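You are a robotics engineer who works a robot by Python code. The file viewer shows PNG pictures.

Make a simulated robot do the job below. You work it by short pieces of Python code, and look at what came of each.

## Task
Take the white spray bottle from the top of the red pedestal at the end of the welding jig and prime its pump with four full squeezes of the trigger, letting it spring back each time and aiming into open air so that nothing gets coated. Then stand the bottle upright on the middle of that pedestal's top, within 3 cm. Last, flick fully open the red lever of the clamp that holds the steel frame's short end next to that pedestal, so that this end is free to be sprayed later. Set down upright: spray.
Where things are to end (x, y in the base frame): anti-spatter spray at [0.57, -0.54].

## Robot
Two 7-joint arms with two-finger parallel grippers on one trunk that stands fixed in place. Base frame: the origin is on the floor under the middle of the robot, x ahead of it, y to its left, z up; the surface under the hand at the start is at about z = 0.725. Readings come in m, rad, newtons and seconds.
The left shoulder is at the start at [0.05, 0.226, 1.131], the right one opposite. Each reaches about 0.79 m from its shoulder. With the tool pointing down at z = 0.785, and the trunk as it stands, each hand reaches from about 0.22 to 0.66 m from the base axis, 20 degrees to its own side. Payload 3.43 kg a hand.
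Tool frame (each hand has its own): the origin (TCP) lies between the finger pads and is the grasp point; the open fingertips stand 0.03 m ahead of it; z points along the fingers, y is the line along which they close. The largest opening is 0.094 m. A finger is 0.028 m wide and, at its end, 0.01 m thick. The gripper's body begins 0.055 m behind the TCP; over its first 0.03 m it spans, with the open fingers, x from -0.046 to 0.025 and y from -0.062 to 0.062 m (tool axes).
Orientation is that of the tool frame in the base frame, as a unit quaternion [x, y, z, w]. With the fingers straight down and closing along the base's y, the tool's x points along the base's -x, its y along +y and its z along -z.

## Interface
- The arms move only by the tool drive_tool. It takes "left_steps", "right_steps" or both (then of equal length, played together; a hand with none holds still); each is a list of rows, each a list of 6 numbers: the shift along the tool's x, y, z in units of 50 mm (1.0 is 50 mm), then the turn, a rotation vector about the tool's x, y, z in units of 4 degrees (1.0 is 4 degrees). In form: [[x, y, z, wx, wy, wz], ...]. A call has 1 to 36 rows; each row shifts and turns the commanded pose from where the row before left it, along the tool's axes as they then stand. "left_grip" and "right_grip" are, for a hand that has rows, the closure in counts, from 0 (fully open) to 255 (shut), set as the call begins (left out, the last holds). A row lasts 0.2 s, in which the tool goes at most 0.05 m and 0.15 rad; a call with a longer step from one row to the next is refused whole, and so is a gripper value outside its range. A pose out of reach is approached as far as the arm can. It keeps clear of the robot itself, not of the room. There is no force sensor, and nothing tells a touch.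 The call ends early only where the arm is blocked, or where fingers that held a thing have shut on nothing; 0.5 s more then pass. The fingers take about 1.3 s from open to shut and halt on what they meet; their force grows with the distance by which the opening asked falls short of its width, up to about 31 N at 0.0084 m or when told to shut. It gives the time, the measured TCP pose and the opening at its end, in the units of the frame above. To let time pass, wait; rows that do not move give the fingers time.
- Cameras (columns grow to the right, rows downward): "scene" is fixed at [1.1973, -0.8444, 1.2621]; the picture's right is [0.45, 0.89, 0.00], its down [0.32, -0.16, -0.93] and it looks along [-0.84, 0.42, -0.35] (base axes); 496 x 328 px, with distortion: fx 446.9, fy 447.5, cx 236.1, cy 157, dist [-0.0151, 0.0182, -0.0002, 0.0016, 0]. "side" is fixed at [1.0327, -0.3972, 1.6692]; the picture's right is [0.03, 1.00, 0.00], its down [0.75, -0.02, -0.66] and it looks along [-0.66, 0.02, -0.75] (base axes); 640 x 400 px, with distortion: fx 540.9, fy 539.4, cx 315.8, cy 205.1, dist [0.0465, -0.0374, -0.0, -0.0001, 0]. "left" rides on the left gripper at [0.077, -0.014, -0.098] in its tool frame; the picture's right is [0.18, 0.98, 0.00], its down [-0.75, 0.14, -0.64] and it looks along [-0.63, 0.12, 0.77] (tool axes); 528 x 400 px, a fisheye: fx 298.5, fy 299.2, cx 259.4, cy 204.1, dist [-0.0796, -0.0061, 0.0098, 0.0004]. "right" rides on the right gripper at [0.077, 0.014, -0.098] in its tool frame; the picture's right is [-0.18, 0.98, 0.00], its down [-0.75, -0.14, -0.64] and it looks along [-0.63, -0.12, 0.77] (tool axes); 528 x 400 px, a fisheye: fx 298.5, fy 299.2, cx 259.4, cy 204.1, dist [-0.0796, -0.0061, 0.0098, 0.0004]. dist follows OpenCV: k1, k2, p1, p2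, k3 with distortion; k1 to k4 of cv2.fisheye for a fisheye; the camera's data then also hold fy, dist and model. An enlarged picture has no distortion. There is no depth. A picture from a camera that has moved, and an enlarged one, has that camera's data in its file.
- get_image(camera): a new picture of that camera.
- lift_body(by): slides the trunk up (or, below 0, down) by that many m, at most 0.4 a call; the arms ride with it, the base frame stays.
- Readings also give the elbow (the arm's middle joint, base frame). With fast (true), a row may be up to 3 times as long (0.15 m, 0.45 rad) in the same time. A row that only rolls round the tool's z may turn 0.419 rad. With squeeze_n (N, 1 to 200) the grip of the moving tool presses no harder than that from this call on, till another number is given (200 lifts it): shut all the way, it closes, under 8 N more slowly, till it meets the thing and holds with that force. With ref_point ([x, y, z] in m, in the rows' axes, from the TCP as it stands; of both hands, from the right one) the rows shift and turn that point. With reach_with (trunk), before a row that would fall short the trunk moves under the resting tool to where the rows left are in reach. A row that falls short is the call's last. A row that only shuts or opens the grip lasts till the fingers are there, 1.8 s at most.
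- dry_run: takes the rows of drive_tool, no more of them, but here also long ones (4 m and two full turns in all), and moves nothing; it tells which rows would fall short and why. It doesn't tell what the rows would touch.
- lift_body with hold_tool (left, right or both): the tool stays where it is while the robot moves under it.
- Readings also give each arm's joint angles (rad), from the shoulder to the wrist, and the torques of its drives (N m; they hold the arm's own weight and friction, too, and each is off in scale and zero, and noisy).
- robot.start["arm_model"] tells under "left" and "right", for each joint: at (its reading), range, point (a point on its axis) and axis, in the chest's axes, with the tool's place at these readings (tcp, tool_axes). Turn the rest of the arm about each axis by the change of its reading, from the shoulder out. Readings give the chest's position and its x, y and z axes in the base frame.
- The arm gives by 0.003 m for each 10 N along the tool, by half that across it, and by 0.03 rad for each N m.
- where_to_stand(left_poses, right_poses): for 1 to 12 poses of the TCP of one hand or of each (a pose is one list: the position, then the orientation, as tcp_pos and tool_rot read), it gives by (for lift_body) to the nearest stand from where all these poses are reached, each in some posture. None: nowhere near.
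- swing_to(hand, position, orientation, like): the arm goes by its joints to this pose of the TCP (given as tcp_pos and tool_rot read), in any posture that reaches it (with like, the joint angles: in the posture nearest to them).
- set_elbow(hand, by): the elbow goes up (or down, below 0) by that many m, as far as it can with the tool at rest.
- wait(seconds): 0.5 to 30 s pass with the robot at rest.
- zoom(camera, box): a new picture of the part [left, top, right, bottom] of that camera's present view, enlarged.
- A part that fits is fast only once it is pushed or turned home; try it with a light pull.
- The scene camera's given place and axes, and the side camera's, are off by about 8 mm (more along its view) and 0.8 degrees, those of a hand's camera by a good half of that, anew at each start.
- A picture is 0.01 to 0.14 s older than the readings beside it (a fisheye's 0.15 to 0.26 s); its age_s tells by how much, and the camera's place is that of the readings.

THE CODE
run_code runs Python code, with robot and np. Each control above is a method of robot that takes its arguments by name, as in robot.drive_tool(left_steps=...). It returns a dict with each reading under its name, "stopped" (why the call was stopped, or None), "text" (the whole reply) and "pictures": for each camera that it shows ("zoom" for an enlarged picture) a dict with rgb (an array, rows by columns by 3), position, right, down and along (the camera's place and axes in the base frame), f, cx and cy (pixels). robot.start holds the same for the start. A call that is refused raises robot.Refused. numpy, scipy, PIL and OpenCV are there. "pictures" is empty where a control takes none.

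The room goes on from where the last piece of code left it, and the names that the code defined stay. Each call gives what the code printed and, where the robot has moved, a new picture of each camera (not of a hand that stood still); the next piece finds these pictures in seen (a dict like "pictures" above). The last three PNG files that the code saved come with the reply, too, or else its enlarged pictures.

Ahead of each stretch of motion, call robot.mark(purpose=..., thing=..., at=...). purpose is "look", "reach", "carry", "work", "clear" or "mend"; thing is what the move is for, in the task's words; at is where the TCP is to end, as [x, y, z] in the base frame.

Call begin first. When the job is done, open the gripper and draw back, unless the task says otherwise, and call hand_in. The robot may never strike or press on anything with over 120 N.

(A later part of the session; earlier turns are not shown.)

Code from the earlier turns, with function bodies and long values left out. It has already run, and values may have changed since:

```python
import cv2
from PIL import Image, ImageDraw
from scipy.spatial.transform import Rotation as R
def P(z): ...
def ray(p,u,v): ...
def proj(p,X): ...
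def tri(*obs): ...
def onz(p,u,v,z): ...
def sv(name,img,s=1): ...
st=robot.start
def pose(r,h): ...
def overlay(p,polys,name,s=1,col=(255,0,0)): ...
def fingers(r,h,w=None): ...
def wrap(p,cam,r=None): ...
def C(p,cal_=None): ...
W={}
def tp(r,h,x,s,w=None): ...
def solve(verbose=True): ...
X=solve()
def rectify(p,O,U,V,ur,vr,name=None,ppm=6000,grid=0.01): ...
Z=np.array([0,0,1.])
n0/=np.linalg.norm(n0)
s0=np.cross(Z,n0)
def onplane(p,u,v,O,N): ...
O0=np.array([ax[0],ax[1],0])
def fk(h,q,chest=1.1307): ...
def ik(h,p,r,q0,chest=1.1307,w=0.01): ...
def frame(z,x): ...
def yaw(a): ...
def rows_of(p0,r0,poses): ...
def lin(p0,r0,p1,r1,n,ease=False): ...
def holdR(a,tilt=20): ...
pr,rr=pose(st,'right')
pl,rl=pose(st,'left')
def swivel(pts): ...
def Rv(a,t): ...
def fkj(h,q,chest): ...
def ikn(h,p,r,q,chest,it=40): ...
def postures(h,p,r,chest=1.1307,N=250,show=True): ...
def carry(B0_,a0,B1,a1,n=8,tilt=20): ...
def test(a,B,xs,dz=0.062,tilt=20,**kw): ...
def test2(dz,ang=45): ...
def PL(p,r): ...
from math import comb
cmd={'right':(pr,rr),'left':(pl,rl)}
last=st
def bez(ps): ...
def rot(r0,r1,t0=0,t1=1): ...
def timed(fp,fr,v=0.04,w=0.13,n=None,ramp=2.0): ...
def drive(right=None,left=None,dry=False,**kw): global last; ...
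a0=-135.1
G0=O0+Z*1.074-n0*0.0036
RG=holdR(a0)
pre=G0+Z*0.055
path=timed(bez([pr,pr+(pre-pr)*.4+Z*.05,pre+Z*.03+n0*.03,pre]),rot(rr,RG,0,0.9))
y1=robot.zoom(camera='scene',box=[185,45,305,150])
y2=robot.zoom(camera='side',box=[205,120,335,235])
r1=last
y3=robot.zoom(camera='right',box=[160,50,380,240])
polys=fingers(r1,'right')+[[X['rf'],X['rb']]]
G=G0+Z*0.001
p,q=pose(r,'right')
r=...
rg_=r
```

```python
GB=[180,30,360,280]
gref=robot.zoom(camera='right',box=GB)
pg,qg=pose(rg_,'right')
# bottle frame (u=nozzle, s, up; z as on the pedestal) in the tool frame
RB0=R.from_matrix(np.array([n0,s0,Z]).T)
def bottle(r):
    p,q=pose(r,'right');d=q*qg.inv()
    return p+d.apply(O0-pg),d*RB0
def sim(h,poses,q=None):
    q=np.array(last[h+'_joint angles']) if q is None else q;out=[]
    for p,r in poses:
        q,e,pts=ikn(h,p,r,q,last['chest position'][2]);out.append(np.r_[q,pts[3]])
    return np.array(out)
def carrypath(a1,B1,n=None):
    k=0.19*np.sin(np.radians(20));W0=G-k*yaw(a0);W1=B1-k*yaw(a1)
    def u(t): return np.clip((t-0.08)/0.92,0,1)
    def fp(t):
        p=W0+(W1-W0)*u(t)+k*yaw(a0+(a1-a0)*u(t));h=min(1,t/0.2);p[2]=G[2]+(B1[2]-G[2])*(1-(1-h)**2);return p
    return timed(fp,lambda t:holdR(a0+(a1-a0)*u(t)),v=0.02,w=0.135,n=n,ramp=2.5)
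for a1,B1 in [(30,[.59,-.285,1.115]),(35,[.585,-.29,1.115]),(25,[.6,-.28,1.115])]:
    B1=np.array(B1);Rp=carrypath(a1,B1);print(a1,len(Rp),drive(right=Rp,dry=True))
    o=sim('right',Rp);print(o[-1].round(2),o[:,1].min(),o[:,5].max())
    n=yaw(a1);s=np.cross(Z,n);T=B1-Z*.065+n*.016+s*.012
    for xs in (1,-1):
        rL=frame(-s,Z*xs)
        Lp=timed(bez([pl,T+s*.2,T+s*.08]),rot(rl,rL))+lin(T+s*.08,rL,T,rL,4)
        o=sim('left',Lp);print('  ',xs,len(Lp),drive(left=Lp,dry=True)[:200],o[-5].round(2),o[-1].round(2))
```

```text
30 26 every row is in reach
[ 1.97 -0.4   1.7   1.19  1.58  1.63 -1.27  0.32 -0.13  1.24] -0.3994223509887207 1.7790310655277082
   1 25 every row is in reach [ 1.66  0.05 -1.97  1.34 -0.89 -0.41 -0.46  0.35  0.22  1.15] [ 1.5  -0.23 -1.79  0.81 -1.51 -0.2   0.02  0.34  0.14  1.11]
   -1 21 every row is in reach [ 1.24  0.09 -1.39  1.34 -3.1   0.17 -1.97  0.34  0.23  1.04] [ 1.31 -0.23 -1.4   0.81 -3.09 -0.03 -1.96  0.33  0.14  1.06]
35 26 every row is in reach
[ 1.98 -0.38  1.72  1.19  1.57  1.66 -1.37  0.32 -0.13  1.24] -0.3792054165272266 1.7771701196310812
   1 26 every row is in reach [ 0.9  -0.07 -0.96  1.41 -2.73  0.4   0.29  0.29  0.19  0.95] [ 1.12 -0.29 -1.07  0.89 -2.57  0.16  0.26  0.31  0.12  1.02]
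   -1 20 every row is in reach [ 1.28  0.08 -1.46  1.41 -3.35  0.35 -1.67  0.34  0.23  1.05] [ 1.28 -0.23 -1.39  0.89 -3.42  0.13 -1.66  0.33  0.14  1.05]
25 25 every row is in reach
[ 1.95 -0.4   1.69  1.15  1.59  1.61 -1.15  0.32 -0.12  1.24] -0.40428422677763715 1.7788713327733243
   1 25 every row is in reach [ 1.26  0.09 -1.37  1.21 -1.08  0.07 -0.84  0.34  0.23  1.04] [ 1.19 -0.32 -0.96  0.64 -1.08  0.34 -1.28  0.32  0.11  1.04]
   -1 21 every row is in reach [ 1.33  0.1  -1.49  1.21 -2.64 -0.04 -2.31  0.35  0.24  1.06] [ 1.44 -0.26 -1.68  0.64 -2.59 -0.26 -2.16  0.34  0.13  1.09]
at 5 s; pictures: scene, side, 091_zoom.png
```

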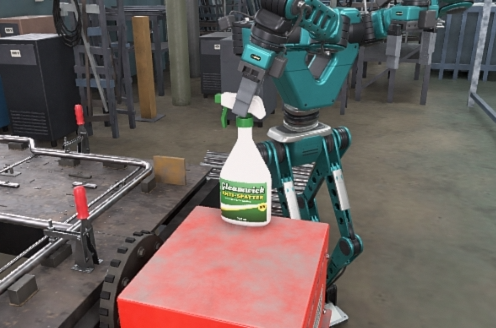

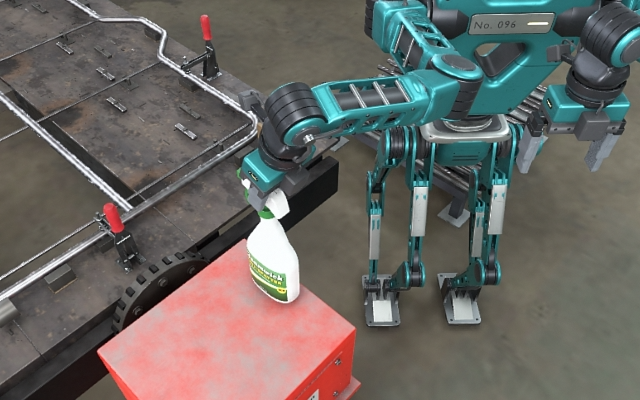

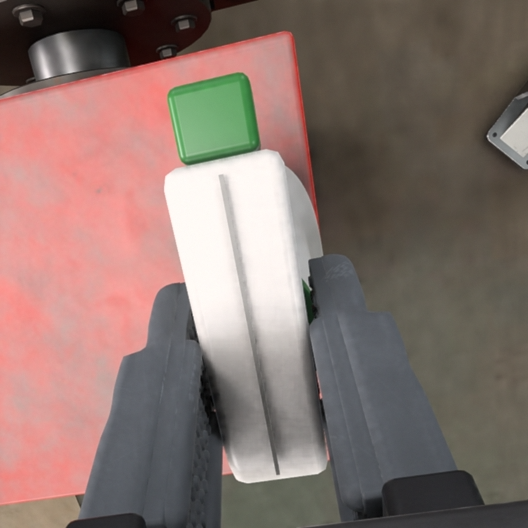

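```python
a1=30;B1=np.array([.585,-.29,1.115])
n1=yaw(a1);s1=np.cross(Z,n1);pit=np.radians(12)
dL=-s1*np.cos(pit)+Z*np.sin(pit);rL=frame(dL,Z)
O1=B1+n1*0.0036-Z*1.075
TL=O1+Z*1.007+n1*.0085-dL*.012
Rp=carrypath(a1,B1)
preL=TL-dL*.085
Lp=timed(bez([pl,(pl+preL)/2+np.array([.03,.03,-.03]),preL]),rot(rl,rL),n=len(Rp))
print(drive(right=Rp,left=Lp,dry=True))
print(drive(left=Lp+lin(preL,rL,TL,rL,5),dry=True))
oR=sim('right',Rp+[Rp[-1]]*5);LL=Lp+lin(preL,rL,TL,rL,5);oL=sim('left',LL)
def seg(a,b): return np.linspace(a,b,10)
from scipy.spatial.distance import cdist
for i in range(0,len(LL),2):
    a=fkj('right',oR[i,:7],1.132);b=fkj('left',oL[i,:7],1.132)
    A=np.vstack([seg(a[2][1],a[2][3]),seg(a[2][3],a[2][5])]);p,q=LL[i]
    Bp=np.vstack([seg(b[2][3],b[2][5]),seg(b[2][5],p-q.apply([0,0,.07]))])
    print(i,oL[i].round(2),cdist(A,Bp).min().round(3),cdist(A,[p+q.apply([.077,-.014,-.098])]).min().round(3))
print(np.abs(np.array(rows_of(*cmd['right'],Rp))).max(0),max(np.linalg.norm(r[3:]) for r in rows_of(*cmd['right'],Rp))*4)
```

```text
every row is in reach
every row is in reach
0 [ 1.92  0.14 -1.47  1.32 -1.25  1.78 -1.9   0.33  0.25  1.24] 0.189 0.153
2 [ 1.86  0.16 -1.45  1.27 -1.21  1.7  -1.84  0.34  0.25  1.22] 0.202 0.154
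4 [ 1.78  0.18 -1.41  1.23 -1.17  1.61 -1.78  0.34  0.26  1.2 ] 0.212 0.155
6 [ 1.71  0.21 -1.38  1.21 -1.13  1.49 -1.71  0.35  0.27  1.18] 0.22 0.159
8 [ 1.63  0.23 -1.34  1.21 -1.1   1.37 -1.65  0.35  0.28  1.15] 0.229 0.167
10 [ 1.54  0.25 -1.3   1.22 -1.07  1.23 -1.59  0.35  0.28  1.13] 0.238 0.176
12 [ 1.45  0.26 -1.27  1.24 -1.05  1.07 -1.53  0.35  0.29  1.1 ] 0.248 0.187
14 [ 1.36  0.27 -1.24  1.27 -1.03  0.9  -1.47  0.34  0.29  1.08] 0.257 0.199
16 [ 1.27  0.25 -1.21  1.3  -1.03  0.72 -1.42  0.34  0.28  1.05] 0.265 0.208
18 [ 1.18  0.22 -1.18  1.32 -1.02  0.54 -1.38  0.33  0.27  1.02] 0.272 0.217
20 [ 1.08  0.17 -1.16  1.32 -1.02  0.35 -1.35  0.32  0.26  1.  ] 0.277 0.224
22 [ 0.98  0.09 -1.11  1.31 -1.01  0.18 -1.36  0.31  0.23  0.97] 0.28 0.229
24 [ 0.86 -0.03 -1.01  1.27 -1.02  0.07 -1.42  0.29  0.2   0.94] 0.281 0.232
26 [ 0.85 -0.12 -0.94  1.18 -1.04  0.11 -1.47  0.28  0.17  0.94] 0.278 0.228
28 [ 0.87 -0.28 -0.8   0.98 -1.06  0.2  -1.59  0.28  0.13  0.96] 0.273 0.221
30 [ 0.94 -0.46 -0.6   0.71 -1.03  0.32 -1.81  0.28  0.08  0.99] 0.268 0.214
[0.0845 0.2468 0.284  0.634  0.     1.742 ] 7.415284351689034
at 5 s; pictures: scene, side
```

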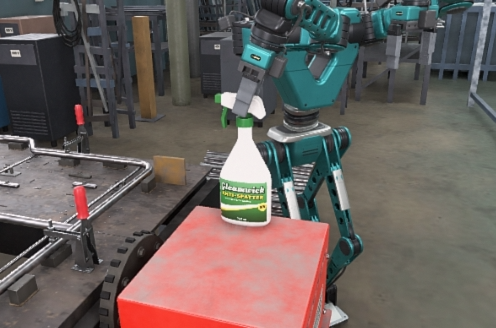

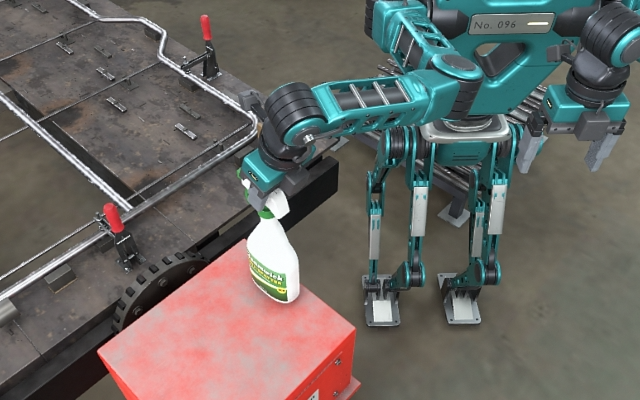

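```python
dL=-s1;rL=frame(dL,Z)
TL=O1+Z*1.007+n1*.0085-dL*.012
preL=TL-dL*.07
Lp=timed(bez([pl,(pl+preL)/2+np.array([.03,.04,-.02]),preL]),rot(rl,rL),n=len(Rp))
d1=drive(right=Rp,left=Lp,dry=True);d2=drive(left=Lp+lin(preL,rL,TL+dL*.01,rL,5),dry=True);print(d1,d2)
if d1==d2=='every row is in reach':
    robot.mark(purpose='carry',thing='white spray bottle',at=[float(v) for v in B1])
    r2=drive(right=Rp,left=Lp);print(r2['left_elbow'],r2['right_elbow'],r2['chest position'])
    g2=robot.zoom(camera='right',box=GB)
    u,v=proj(C(W['scene0']),O1+Z*1.035);SB=[int(u-50),int(v-35),int(u+50),int(v+35)]
    x1=robot.zoom(camera='scene',box=SB)
    u,v=proj(C(W['scene0']),O1+Z*.945);SB2=[int(u-110),int(v-90),int(u+110),int(v+90)]
    x2=robot.zoom(camera='scene',box=SB2)
```

```text
every row is in reach every row is in reach
right t 11.2 pos [ 0.5854 -0.2887  1.1146] err mm [ 0.4  1.3 -0.4] rot deg [-0.11  0.28  0.25] w 0.0284 q [1.981, -0.403, 1.716, 1.215, 1.562, 1.632, -1.3] tq [18.78, -0.16, -7.65, -1.94, 0.8, -0.22, 0.07]
left t 11.2 pos [ 0.5532 -0.2134  1.0474] err mm [-1.3 -0.5  0.4] rot deg [-0.   -0.    0.27] w 0.0941 q [1.639, 0.007, -1.953, 1.307, -0.838, -0.405, -0.522] tq [13.75, -0.04, 6.26, -0.63, -0.05, -0.84, -0.02]
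[0.3541, 0.2054, 1.1423] [0.3135, -0.1265, 1.2439] [0.0005, -0.0006, 1.131]
at 11 s; pictures: scene, right, left, side, 108_zoom.png, 109_zoom.png, 110_zoom.png
```

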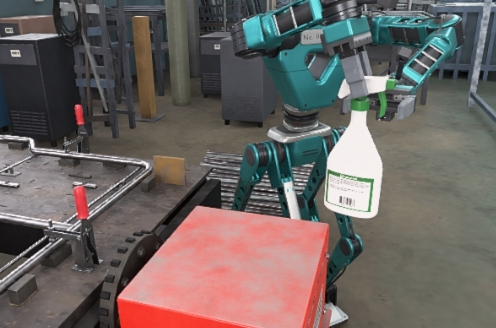

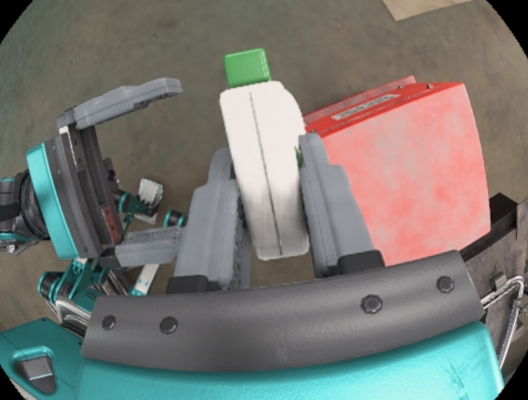

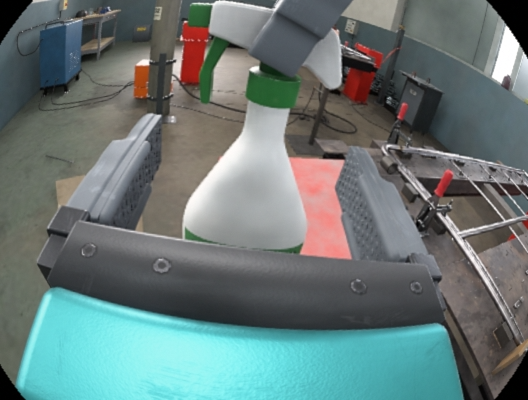

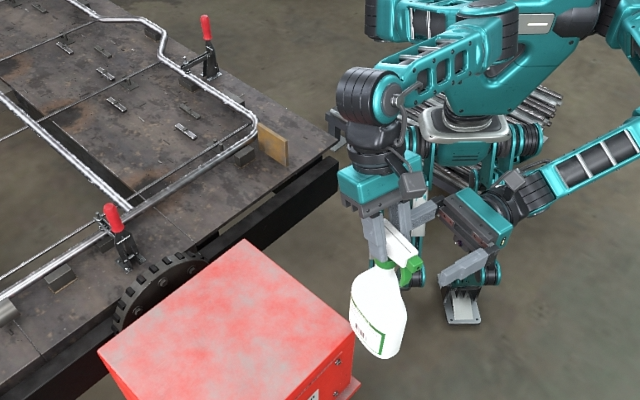

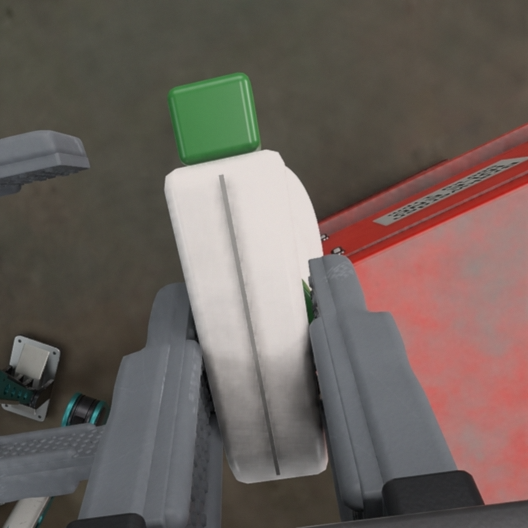

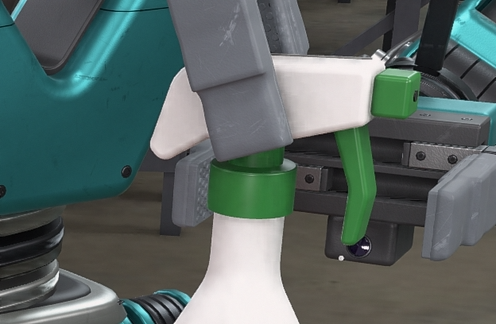

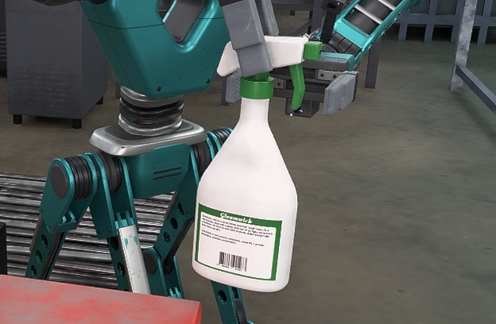

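```python
Ob,Rb=bottle(r2);nb,sb,zb_=Rb.as_matrix().T
print(Ob+zb_*1.007,O1+Z*1.007,nb,zb_)
rectify(C(wrap(P(x1),'scene')),Ob,nb,zb_,(-.06,.08),(.975,1.095),'a.png')
TL=Ob+zb_*1.007+nb*.0085+sb*.012
rect=[[Ob+zb_*z+nb*(.0085+sg*u) for u,z in [(.047,.993),(.057,.993),(.057,1.021),(.047,1.021),(.047,.993)]] for sg in(-1,1)]
circ=[[Ob+zb_*z+0.017*(np.cos(a)*nb+np.sin(a)*sb) for a in np.linspace(0,6.29,40)] for z in (1.017,1.036)]
trg=[[Ob+zb_*z+nb*u for u,z in [(.040,1.055),(.047,1.031),(.044,1.011)]]]
xl=robot.zoom(camera='left',box=[130,0,380,180])
overlay(C(wrap(P(xl),'left',r2)),rect+circ+trg,'b.png',1.5)
overlay(C(wrap(P(x1),'scene')),rect+circ+trg+fingers(r2,'left'),'c.png',2)
Lp2=lin(preL,rL,TL,rL,5,True)
print(drive(left=Lp2,dry=True))
```

```text
[ 0.5876 -0.2873  1.0465] [ 0.5881 -0.2882  1.047 ] [ 0.8636  0.504  -0.0104] [0.0097 0.004  0.9999]
every row is in reach
at 11 s; pictures: scene, side, a.png, b.png, c.png
```

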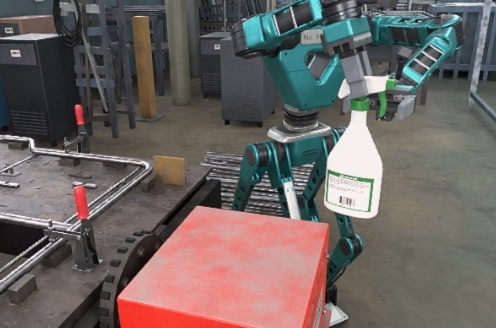

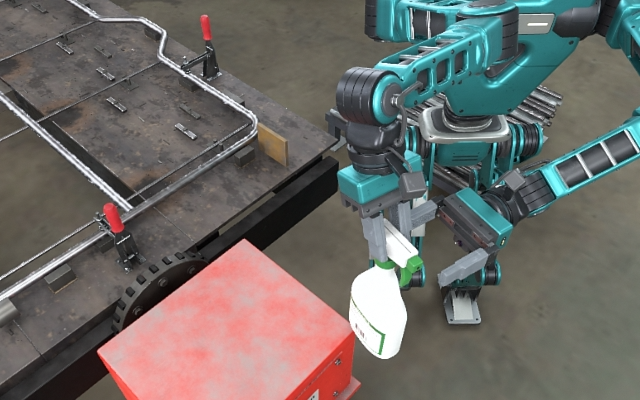

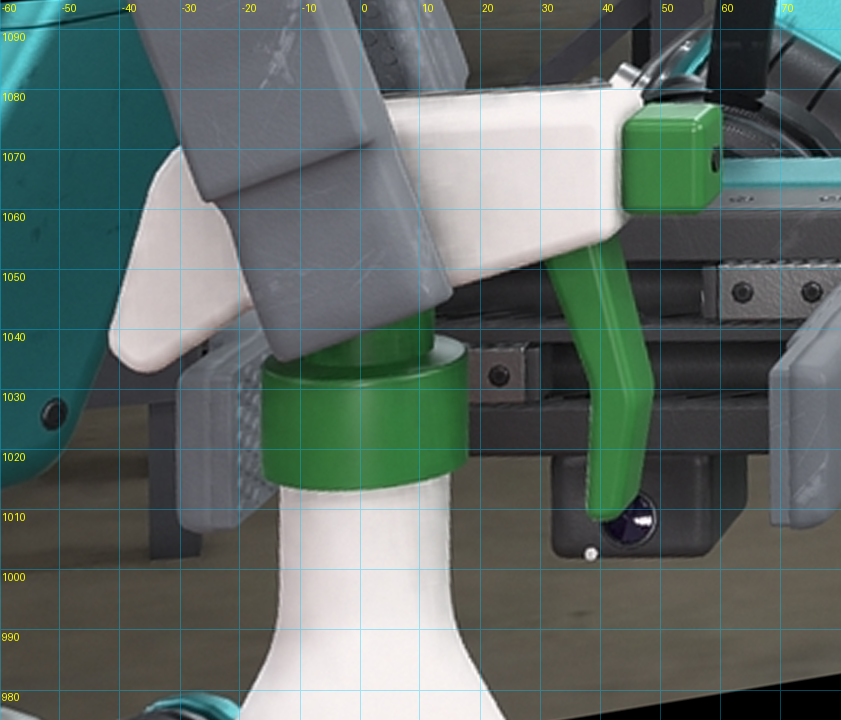

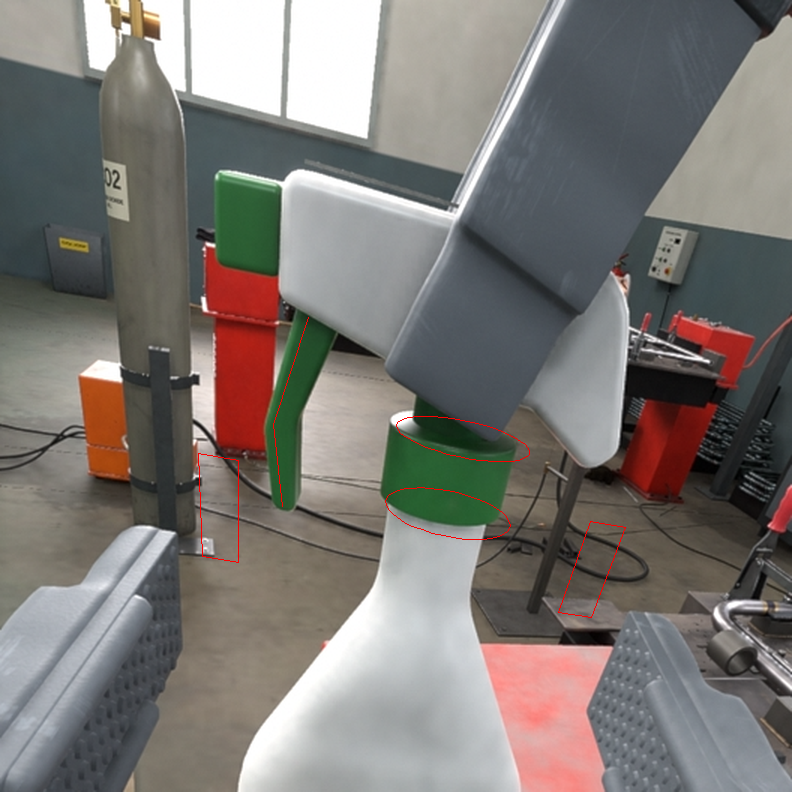

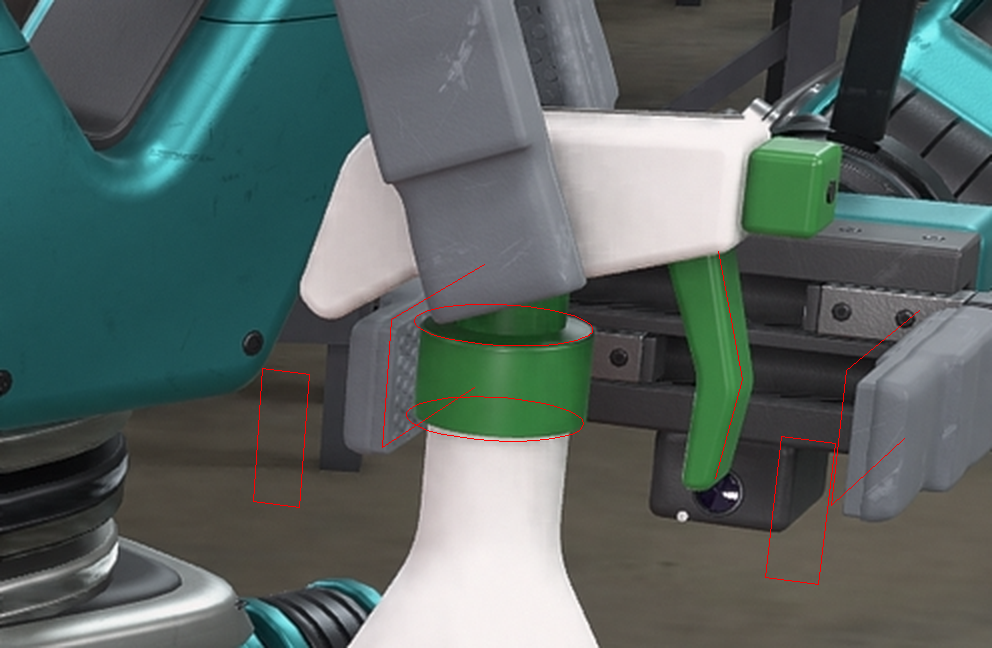

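```python
TL=Ob+zb_*1.008+nb*.0072+sb*.013
robot.mark(purpose='reach',thing='trigger of the spray bottle',at=[float(v) for v in TL])
r3=drive(left=lin(preL,rL,TL,rL,5,True),left_grip=0)
def look(tag):
    a=robot.zoom(camera='scene',box=SB);b=robot.zoom(camera='right',box=GB);c=robot.zoom(camera='left',box=[110,10,430,260])
    return dict(scene=P(a),right=P(b),left=P(c))
L0=look('open')
```

```text
left t 13.1 pos [ 0.5872 -0.2723  1.0475] err mm [-0.1  0.1  0.1] rot deg [-0.11 -0.03  0.02] w 0.0941 q [1.482, -0.22, -1.758, 0.873, -1.26, -0.194, -0.265] tq [15.07, -0.44, 5.25, -0.03, 0.16, -1.01, -0.12]
at 13 s; pictures: scene, left, side, 116_zoom.png, 117_zoom.png, 118_zoom.png
```

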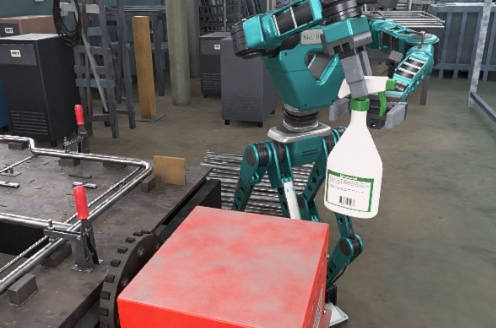

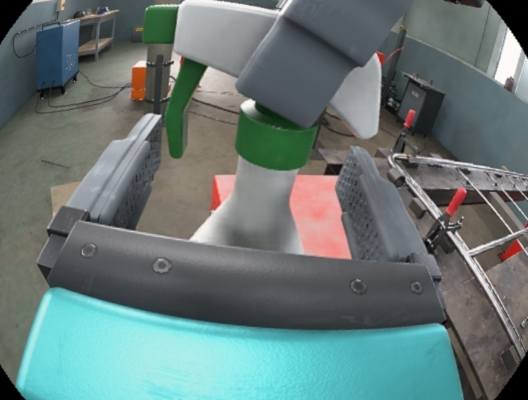

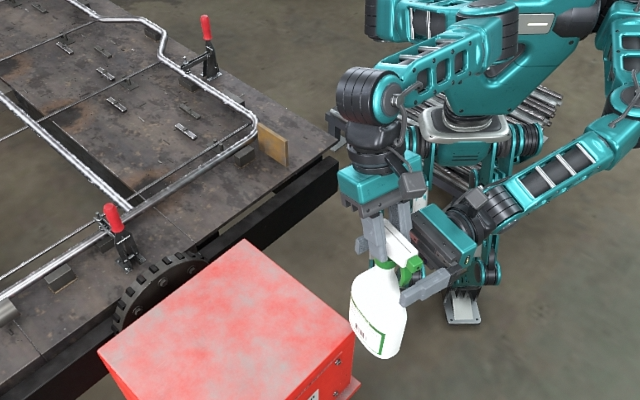

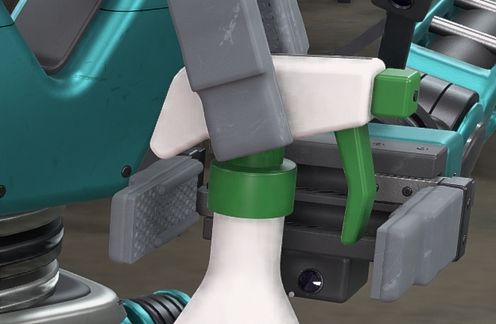

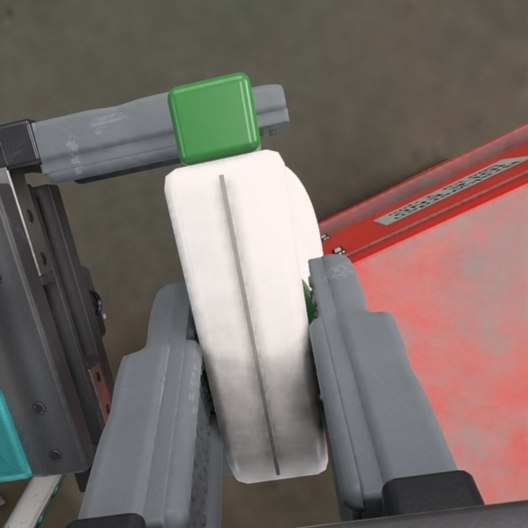

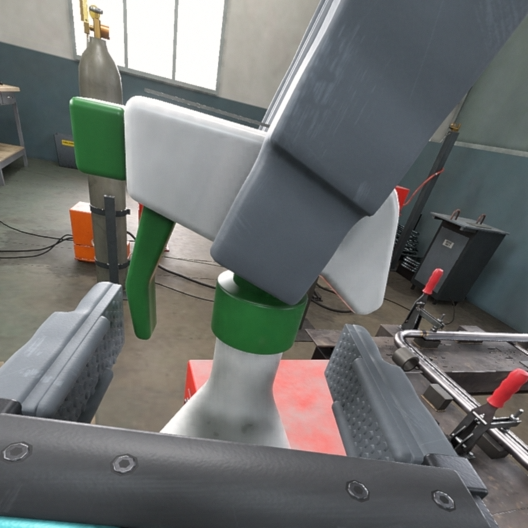

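```python
robot.mark(purpose='work',thing='trigger of the spray bottle',at=[float(v) for v in TL])
r4=drive(left=[(TL,rL)],left_grip=255)
print(r4['right_tcp_pos'],r4['right_gripper_width'],r4['right_joint torques'],r3['right_tcp_pos'],r3['right_joint torques'])
L1=look('sq1')
```

```text
left t 14.5 pos [ 0.5867 -0.272   1.0484] err mm [-0.6  0.4  1. ] rot deg [-0.25  0.7   0.2 ] w 0.048 q [1.475, -0.218, -1.747, 0.871, -1.253, -0.185, -0.272] tq [14.75, -2.41, 6.42, 0.82, -0.16, -1.06, -0.19]
[0.5841, -0.2897, 1.1148] 0.0284 [17.28, -0.15, -6.95, -2.66, 1.11, -0.38, 0.12] [0.5855, -0.2888, 1.1146] [18.36, -0.16, -7.5, -2.02, 0.84, -0.21, 0.05]
at 15 s; pictures: scene, left, side, 121_zoom.png, 122_zoom.png, 123_zoom.png
```

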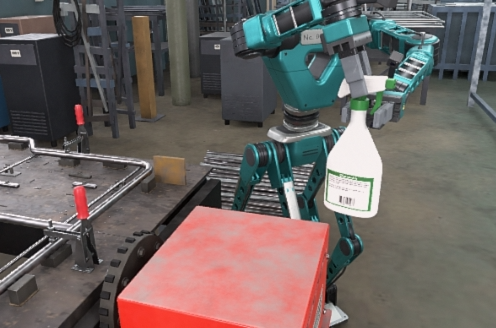

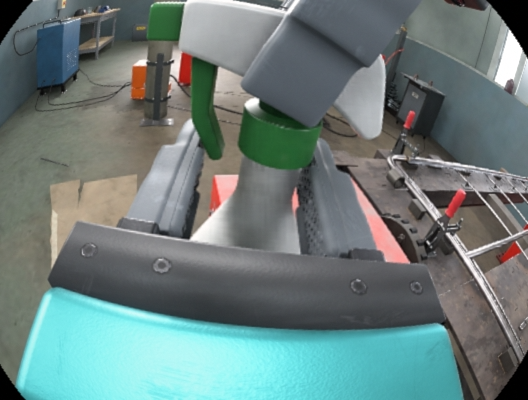

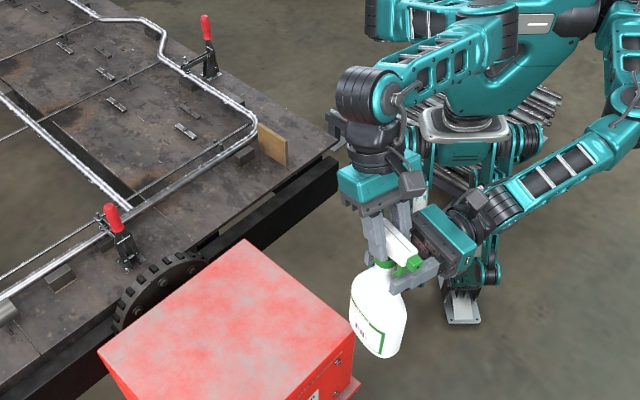

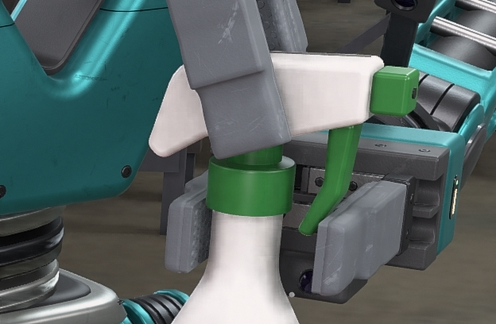

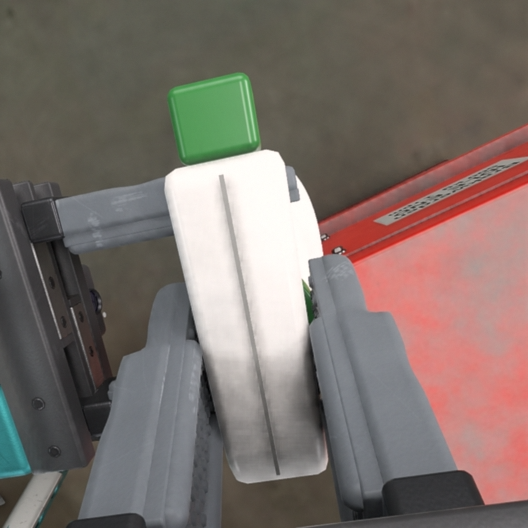

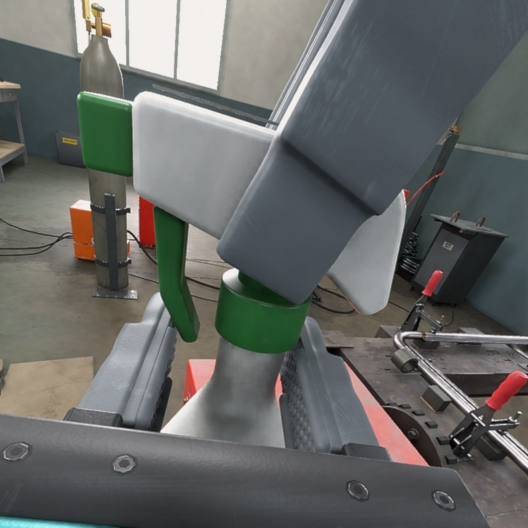

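```python
def rb(L,r,name=None):
    Ob,Rb=bottle(r);nb,sb,zb_=Rb.as_matrix().T
    return rectify(C(wrap(L['scene'],'scene')),Ob-sb*.006,nb,zb_,(-.025,.065),(.995,1.085),name,ppm=8000)
a=rb(L0,r3);b=rb(L1,r4)
Image.blend(a,b,.5).save('a.png')
L1b=look('again')
sv('b.png',np.hstack([L1['left'],L1b['left']]))
```

```text
Traceback (most recent call last):
  File "code24", line 8, in <module>
    sv('b.png',np.hstack([L1['left'],L1b['left']]))
    ~~^^^^^^^^^^^^^^^^^^^^^^^^^^^^^^^^^^^^^^^^^^^^^
  File "code4", line 7, in sv
    im=Image.fromarray(img)
TypeError: Cannot handle this data type: (1, 1), |O
at 15 s; pictures: a.png
```

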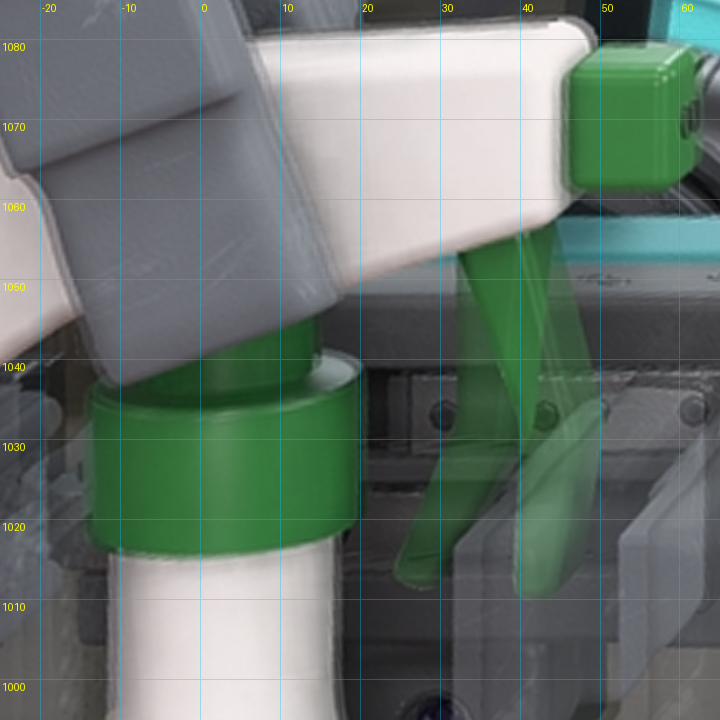

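```python
r5=drive(left=[(TL,rL)],left_grip=255,squeeze_n=18)
print(r5['right_tcp_pos'],r5['right_gripper_width'],r5['right_joint torques'])
L2=look('18N')
c=rb(L2,r5)
sv('a.png',np.hstack([np.array(b),np.array(c)]))
sv('b.png',np.hstack([L1['left']['rgb'],L2['left']['rgb']]),1.5)
```

```text
left t 15.1 pos [ 0.5875 -0.2726  1.0477] err mm [ 0.2 -0.2  0.3] rot deg [-0.3   0.45  0.09] w 0.0481 q [1.466, -0.22, -1.731, 0.862, -1.319, -0.176, -0.229] tq [15.34, -2.63, 5.97, 1.84, -0.2, -1.2, -0.37]
[0.5843, -0.29, 1.1147] 0.0284 [17.56, -1.37, -6.9, -2.7, 1.03, -0.2, 0.0]
at 15 s; pictures: scene, left, side, a.png, b.png
```

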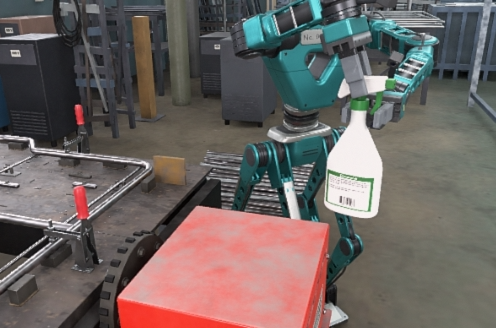

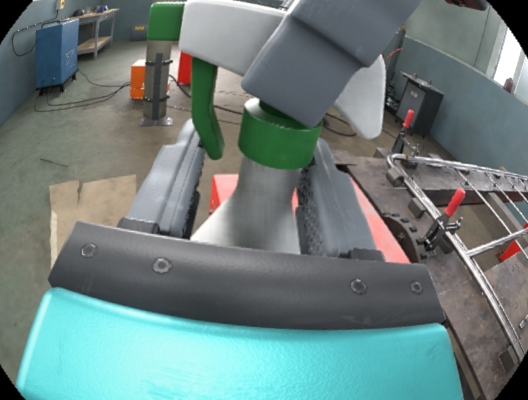

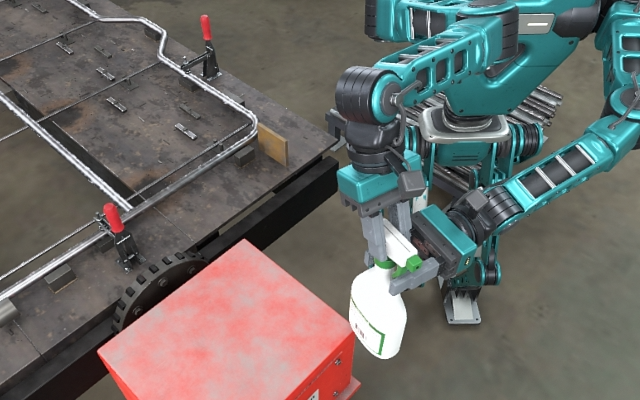

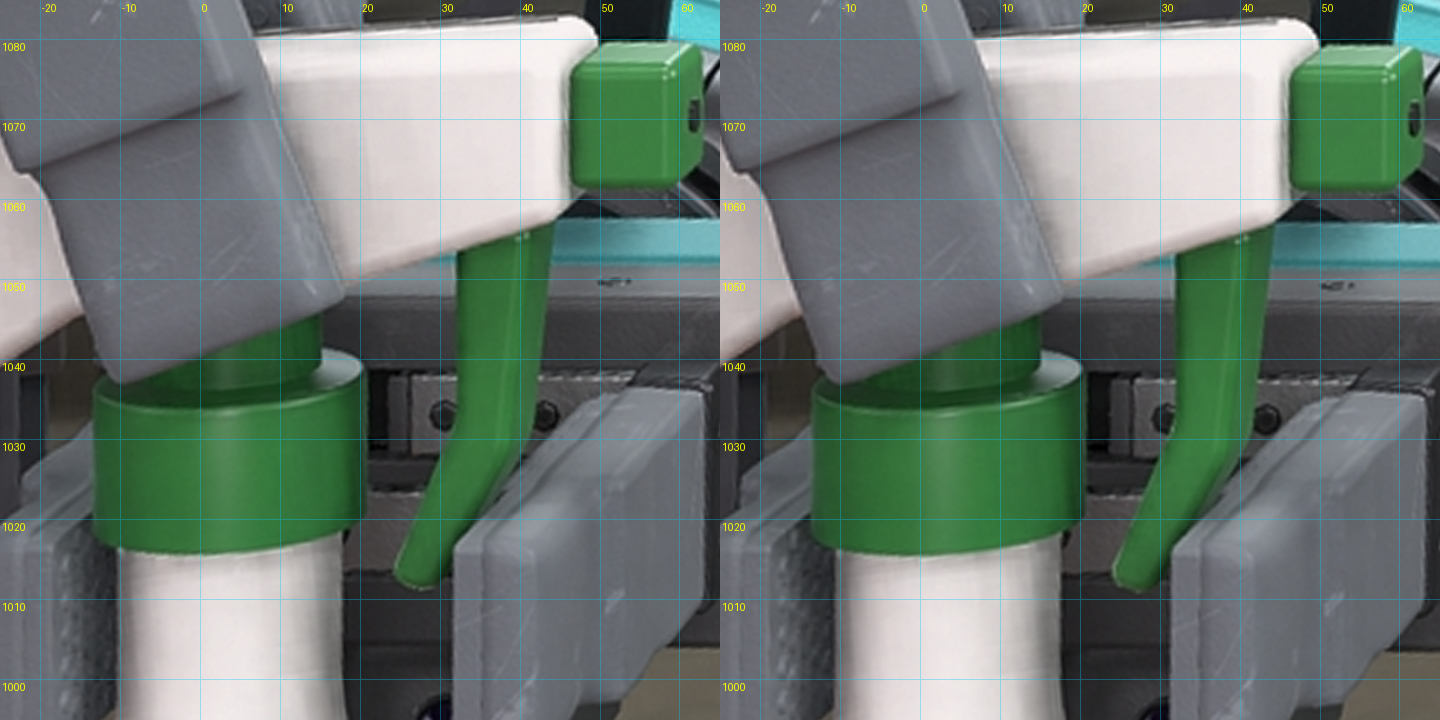

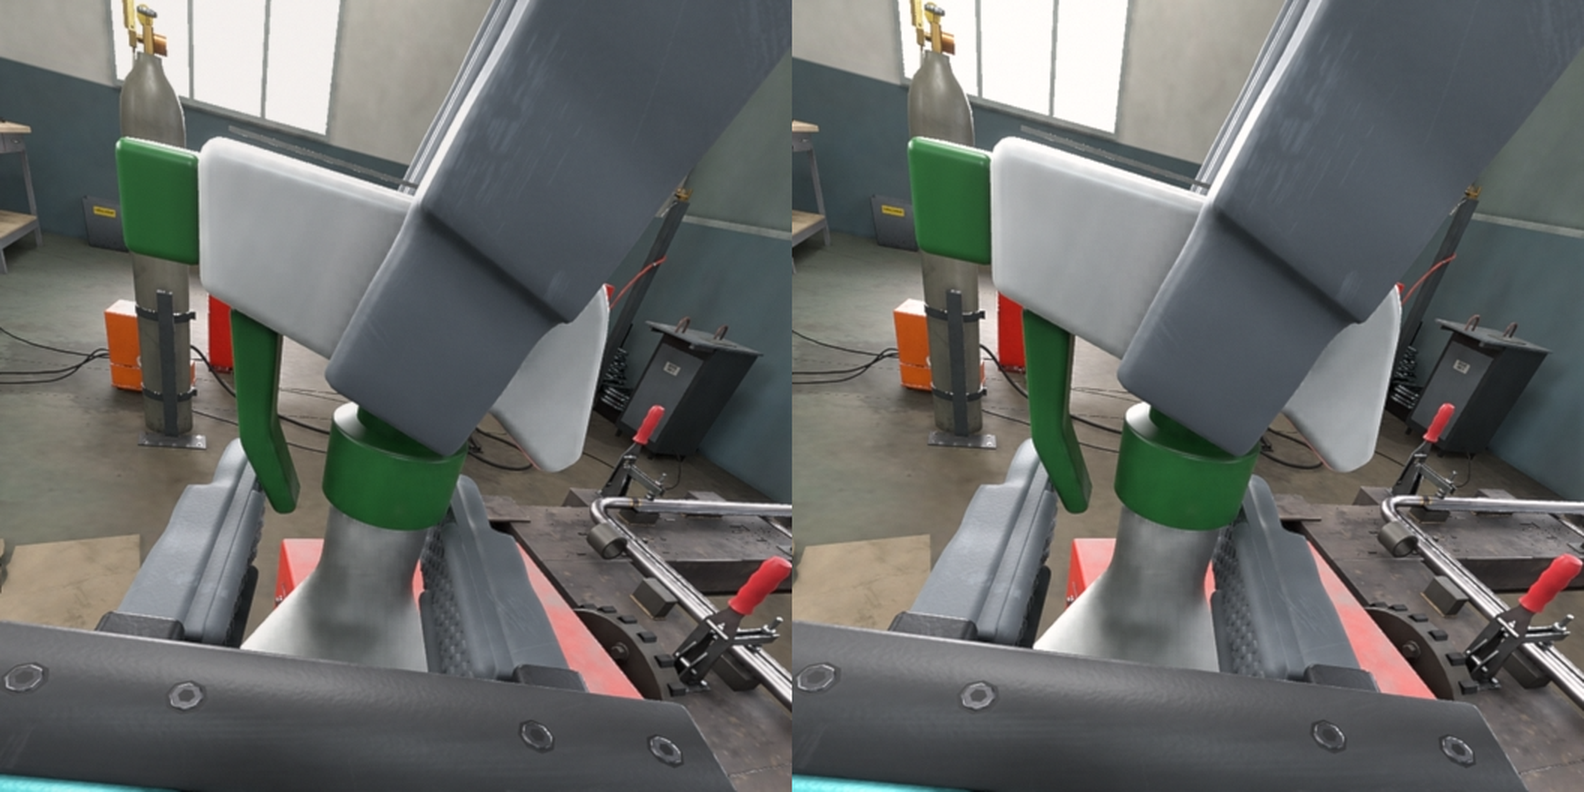

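```python
r6=drive(left=[(TL,rL)],left_grip=15,squeeze_n=26)
L3=look('rel1');c1=rb(L3,r6)
def trig(L,r):
    Ob,Rb=bottle(r);nb,sb,zb_=Rb.as_matrix().T
    p=C(wrap(L['scene'],'scene'));us=np.arange(.021,.06,.0002)
    uv=proj(p,[Ob-sb*.006+nb*u+zb_*1.017 for u in us]).astype(np.float32)
    c=cv2.remap(p['rgb'],uv[None,:,0],uv[None,:,1],cv2.INTER_LINEAR)[0].astype(int)
    g=(c[:,1]-c[:,0]>25)&(c[:,1]-c[:,2]>20)
    return round(us[g].min()*1000,1)
print('trigger back edge mm: rest',trig(L0,r3),'sq1',trig(L1,r4),trig(L2,r5),'released',trig(L3,r6))
ims=[c1]
if trig(L3,r6)>trig(L0,r3)-1:
    r7=drive(left=[(TL,rL)],left_grip=255)
    L4=look('sq2');print('sq2',trig(L4,r7));ims.append(rb(L4,r7))
sv('a.png',np.hstack([np.array(i) for i in ims]),0.7)
```

```text
left t 15.9 pos [ 0.5863 -0.2722  1.0478] err mm [-1.   0.2  0.4] rot deg [-0.1   0.15  0.09] w 0.0878 q [1.471, -0.218, -1.738, 0.873, -1.258, -0.183, -0.284] tq [14.71, -0.77, 5.21, 0.55, -0.08, -0.88, 0.0]
trigger back edge mm: rest 39.6 sq1 25.6 25.6 released 40.4
left t 18.5 pos [ 0.5872 -0.2712  1.0477] err mm [-0.1  1.2  0.3] rot deg [-0.29  0.63  0.02] w 0.0482 q [1.463, -0.216, -1.721, 0.867, -1.295, -0.171, -0.262] tq [15.89, -2.82, 5.63, 1.83, -0.6, -1.28, -0.3]
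sq2 26.0
at 18 s; pictures: scene, side, a.png
```

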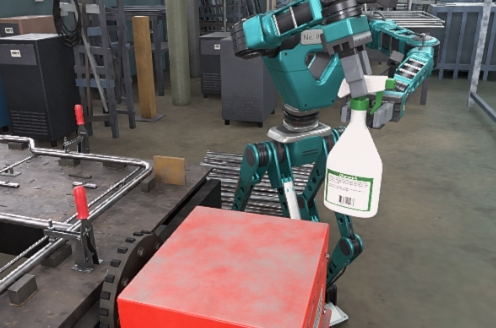

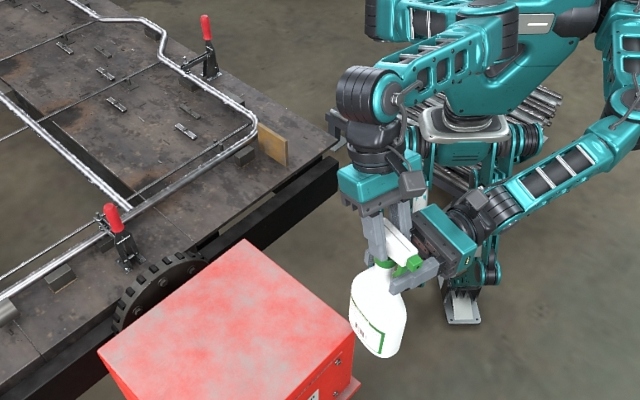

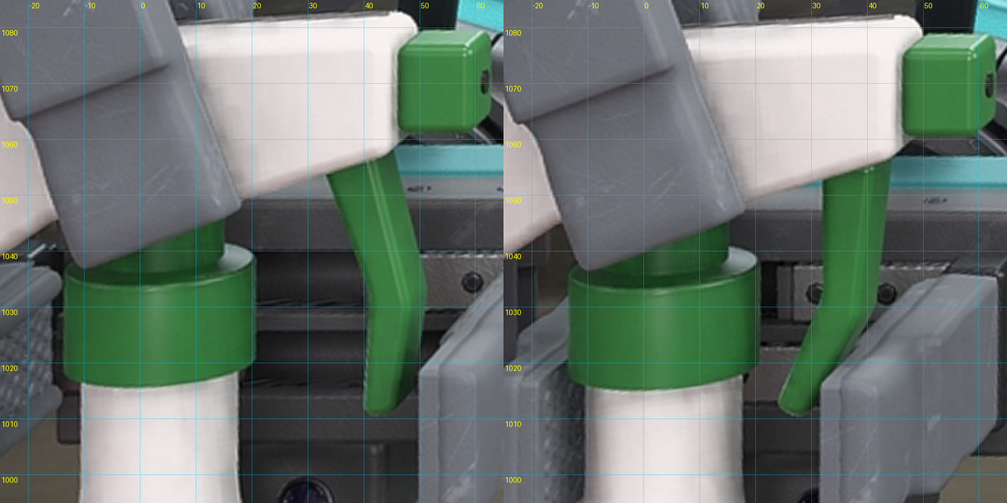

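```python
log=[]
for tag,g in (('rel2',15),('sq3',255),('rel3',15),('sq4',255),('rel4',0)):
    r=drive(left=[(TL,rL)],left_grip=g,squeeze_n=200)
    L=dict(scene=P(robot.zoom(camera='scene',box=SB)));t=trig(L,r);log.append((tag,L,r));print(tag,t,r['right_gripper_width'])
    if r['stopped'] or (g==255 and t>27) or (g<255 and t<38.5): print('unexpected');break
sv('a.png',np.hstack([np.array(rb(L,r)) for _,L,r in log]),0.42)
g3=robot.zoom(camera='right',box=GB)
sv('b.png',np.hstack([P(gref)['rgb'],P(g3)['rgb']]))
```

```text
left t 19.6 pos [ 0.5847 -0.2734  1.0485] err mm [-2.6 -1.   1.1] rot deg [-0.2   0.3   0.13] w 0.0884 q [1.47, -0.216, -1.73, 0.878, -1.248, -0.178, -0.302] tq [14.4, -0.81, 5.51, 0.19, -0.03, -0.91, 0.01]
rel2 39.8 0.0284
left t 21.0 pos [ 0.5864 -0.2713  1.047 ] err mm [-0.9  1.1 -0.4] rot deg [-0.12  0.44  0.13] w 0.048 q [1.47, -0.216, -1.735, 0.874, -1.246, -0.18, -0.297] tq [15.67, -3.08, 6.23, 1.3, -0.3, -1.16, -0.29]
sq3 25.2 0.0284
left t 22.6 pos [ 0.5861 -0.2722  1.0482] err mm [-1.2  0.2  0.8] rot deg [-0.29 -0.02  0.2 ] w 0.0878 q [1.466, -0.218, -1.733, 0.873, -1.258, -0.185, -0.295] tq [14.46, -0.82, 5.73, 0.11, -0.01, -0.81, -0.03]
rel3 40.6 0.0284
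left t 24.2 pos [ 0.5878 -0.2727  1.0478] err mm [ 0.5 -0.3  0.4] rot deg [-0.01  0.47  0.38] w 0.0486 q [1.464, -0.218, -1.724, 0.869, -1.26, -0.171, -0.295] tq [14.85, -2.81, 6.03, 1.43, -0.17, -1.07, -0.21]
sq4 26.2 0.0284
left t 25.2 pos [ 0.5863 -0.2721  1.049 ] err mm [-1.   0.3  1.6] rot deg [ 0.23  0.24 -0.02] w 0.0941 q [1.461, -0.216, -1.714, 0.871, -1.288, -0.162, -0.284] tq [13.89, -0.8, 5.43, 0.26, -0.04, -0.93, -0.04]
rel4 39.6 0.0284
at 25 s; pictures: scene, left, side, a.png, b.png
```

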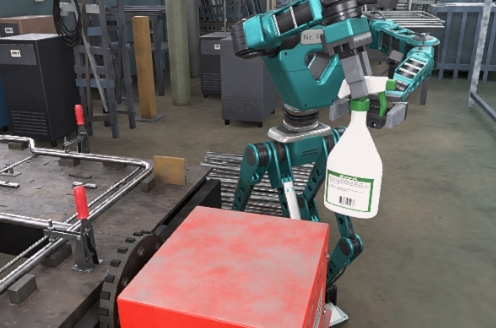

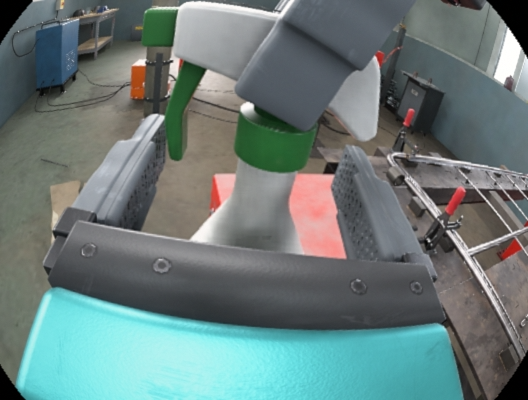

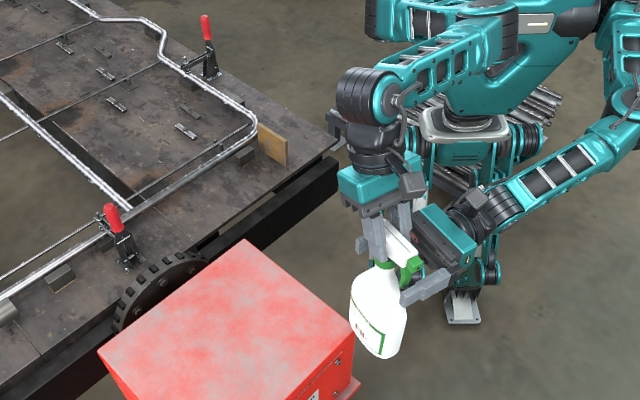

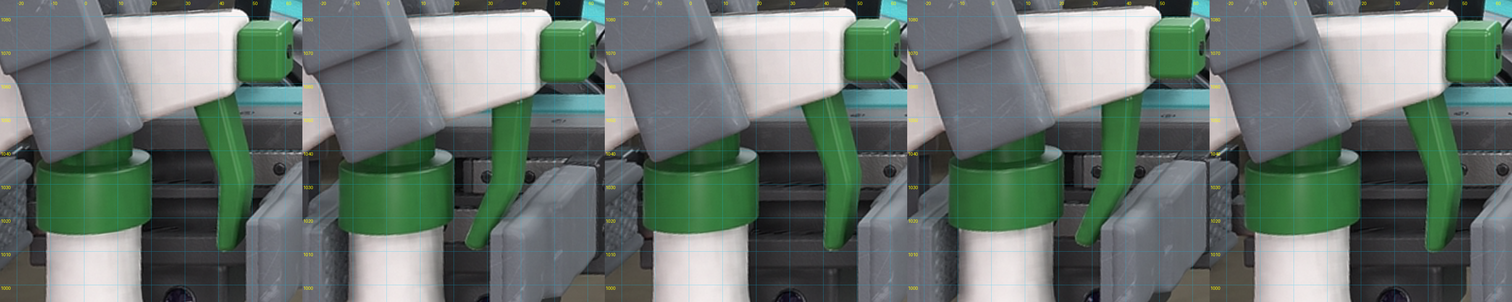

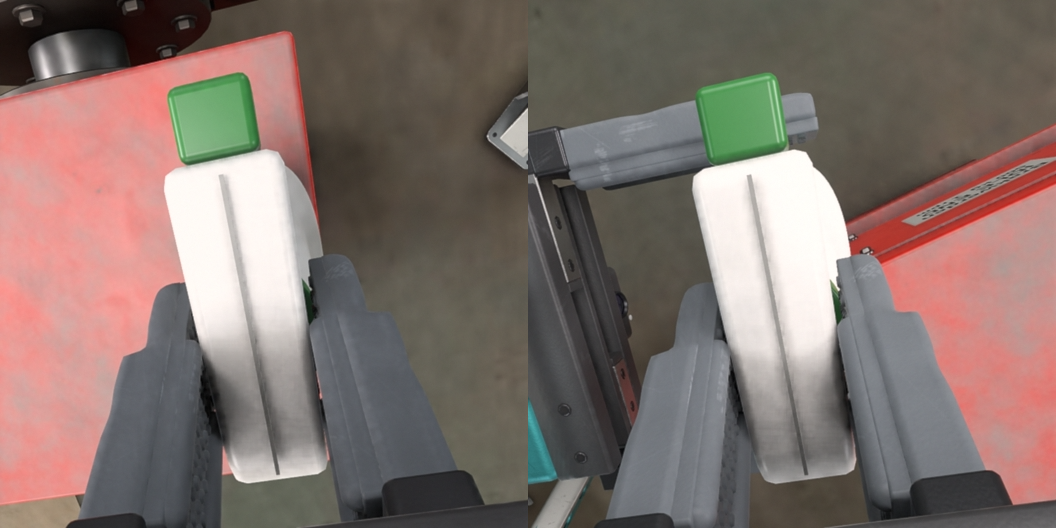

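```python
m=yaw(45.1);ms=np.cross(Z,m)
K0=np.array([X['spin'][0],X['spin'][1],0])
k1=robot.zoom(camera='scene',box=[35,178,135,278]);k2=robot.zoom(camera='side',box=[80,195,210,285])
W['k1']=wrap(P(k1),'scene');W['k2']=wrap(P(k2),'side')
rectify(C(W['k1']),K0,m,Z,(-.03,.22),(.70,.93),'a.png',ppm=5000)
top=tri((C(W['z4']),216,36),(C(W['z5']),237,70));print(top,(top[0]-K0)@m,(top[0]-K0)@ms)
for k in ('b1','b2','A','B','C'): print(k,(X[k]-K0)@m,(X[k]-K0)@ms,X[k][2])
sv('b.png',P(k2)['rgb'],2)
k3=robot.zoom(camera='left',box=[405,175,495,275]);W['k3']=wrap(P(k3),'left',last)
sv('c.png',P(k3)['rgb'],2)
```

```text
(array([ 0.3377, -0.7654,  0.9072]), array([0.0003, 0.0003])) 0.08631433320582303 0.001443457320374163
b1 0.06189273662143654 -0.01638151405764701 0.7323679714025456
b2 0.09250383908121179 -0.016576240126347955 0.7323528172842804
A 0.2643409774924639 0.1674077659297492 0.8086827394049171
B 0.5590248672305295 0.16801600073665166 0.8085371605002132
C 0.2657054539419245 -0.16608317317356816 0.8085969080416507
at 25 s; pictures: a.png, b.png, c.png
```

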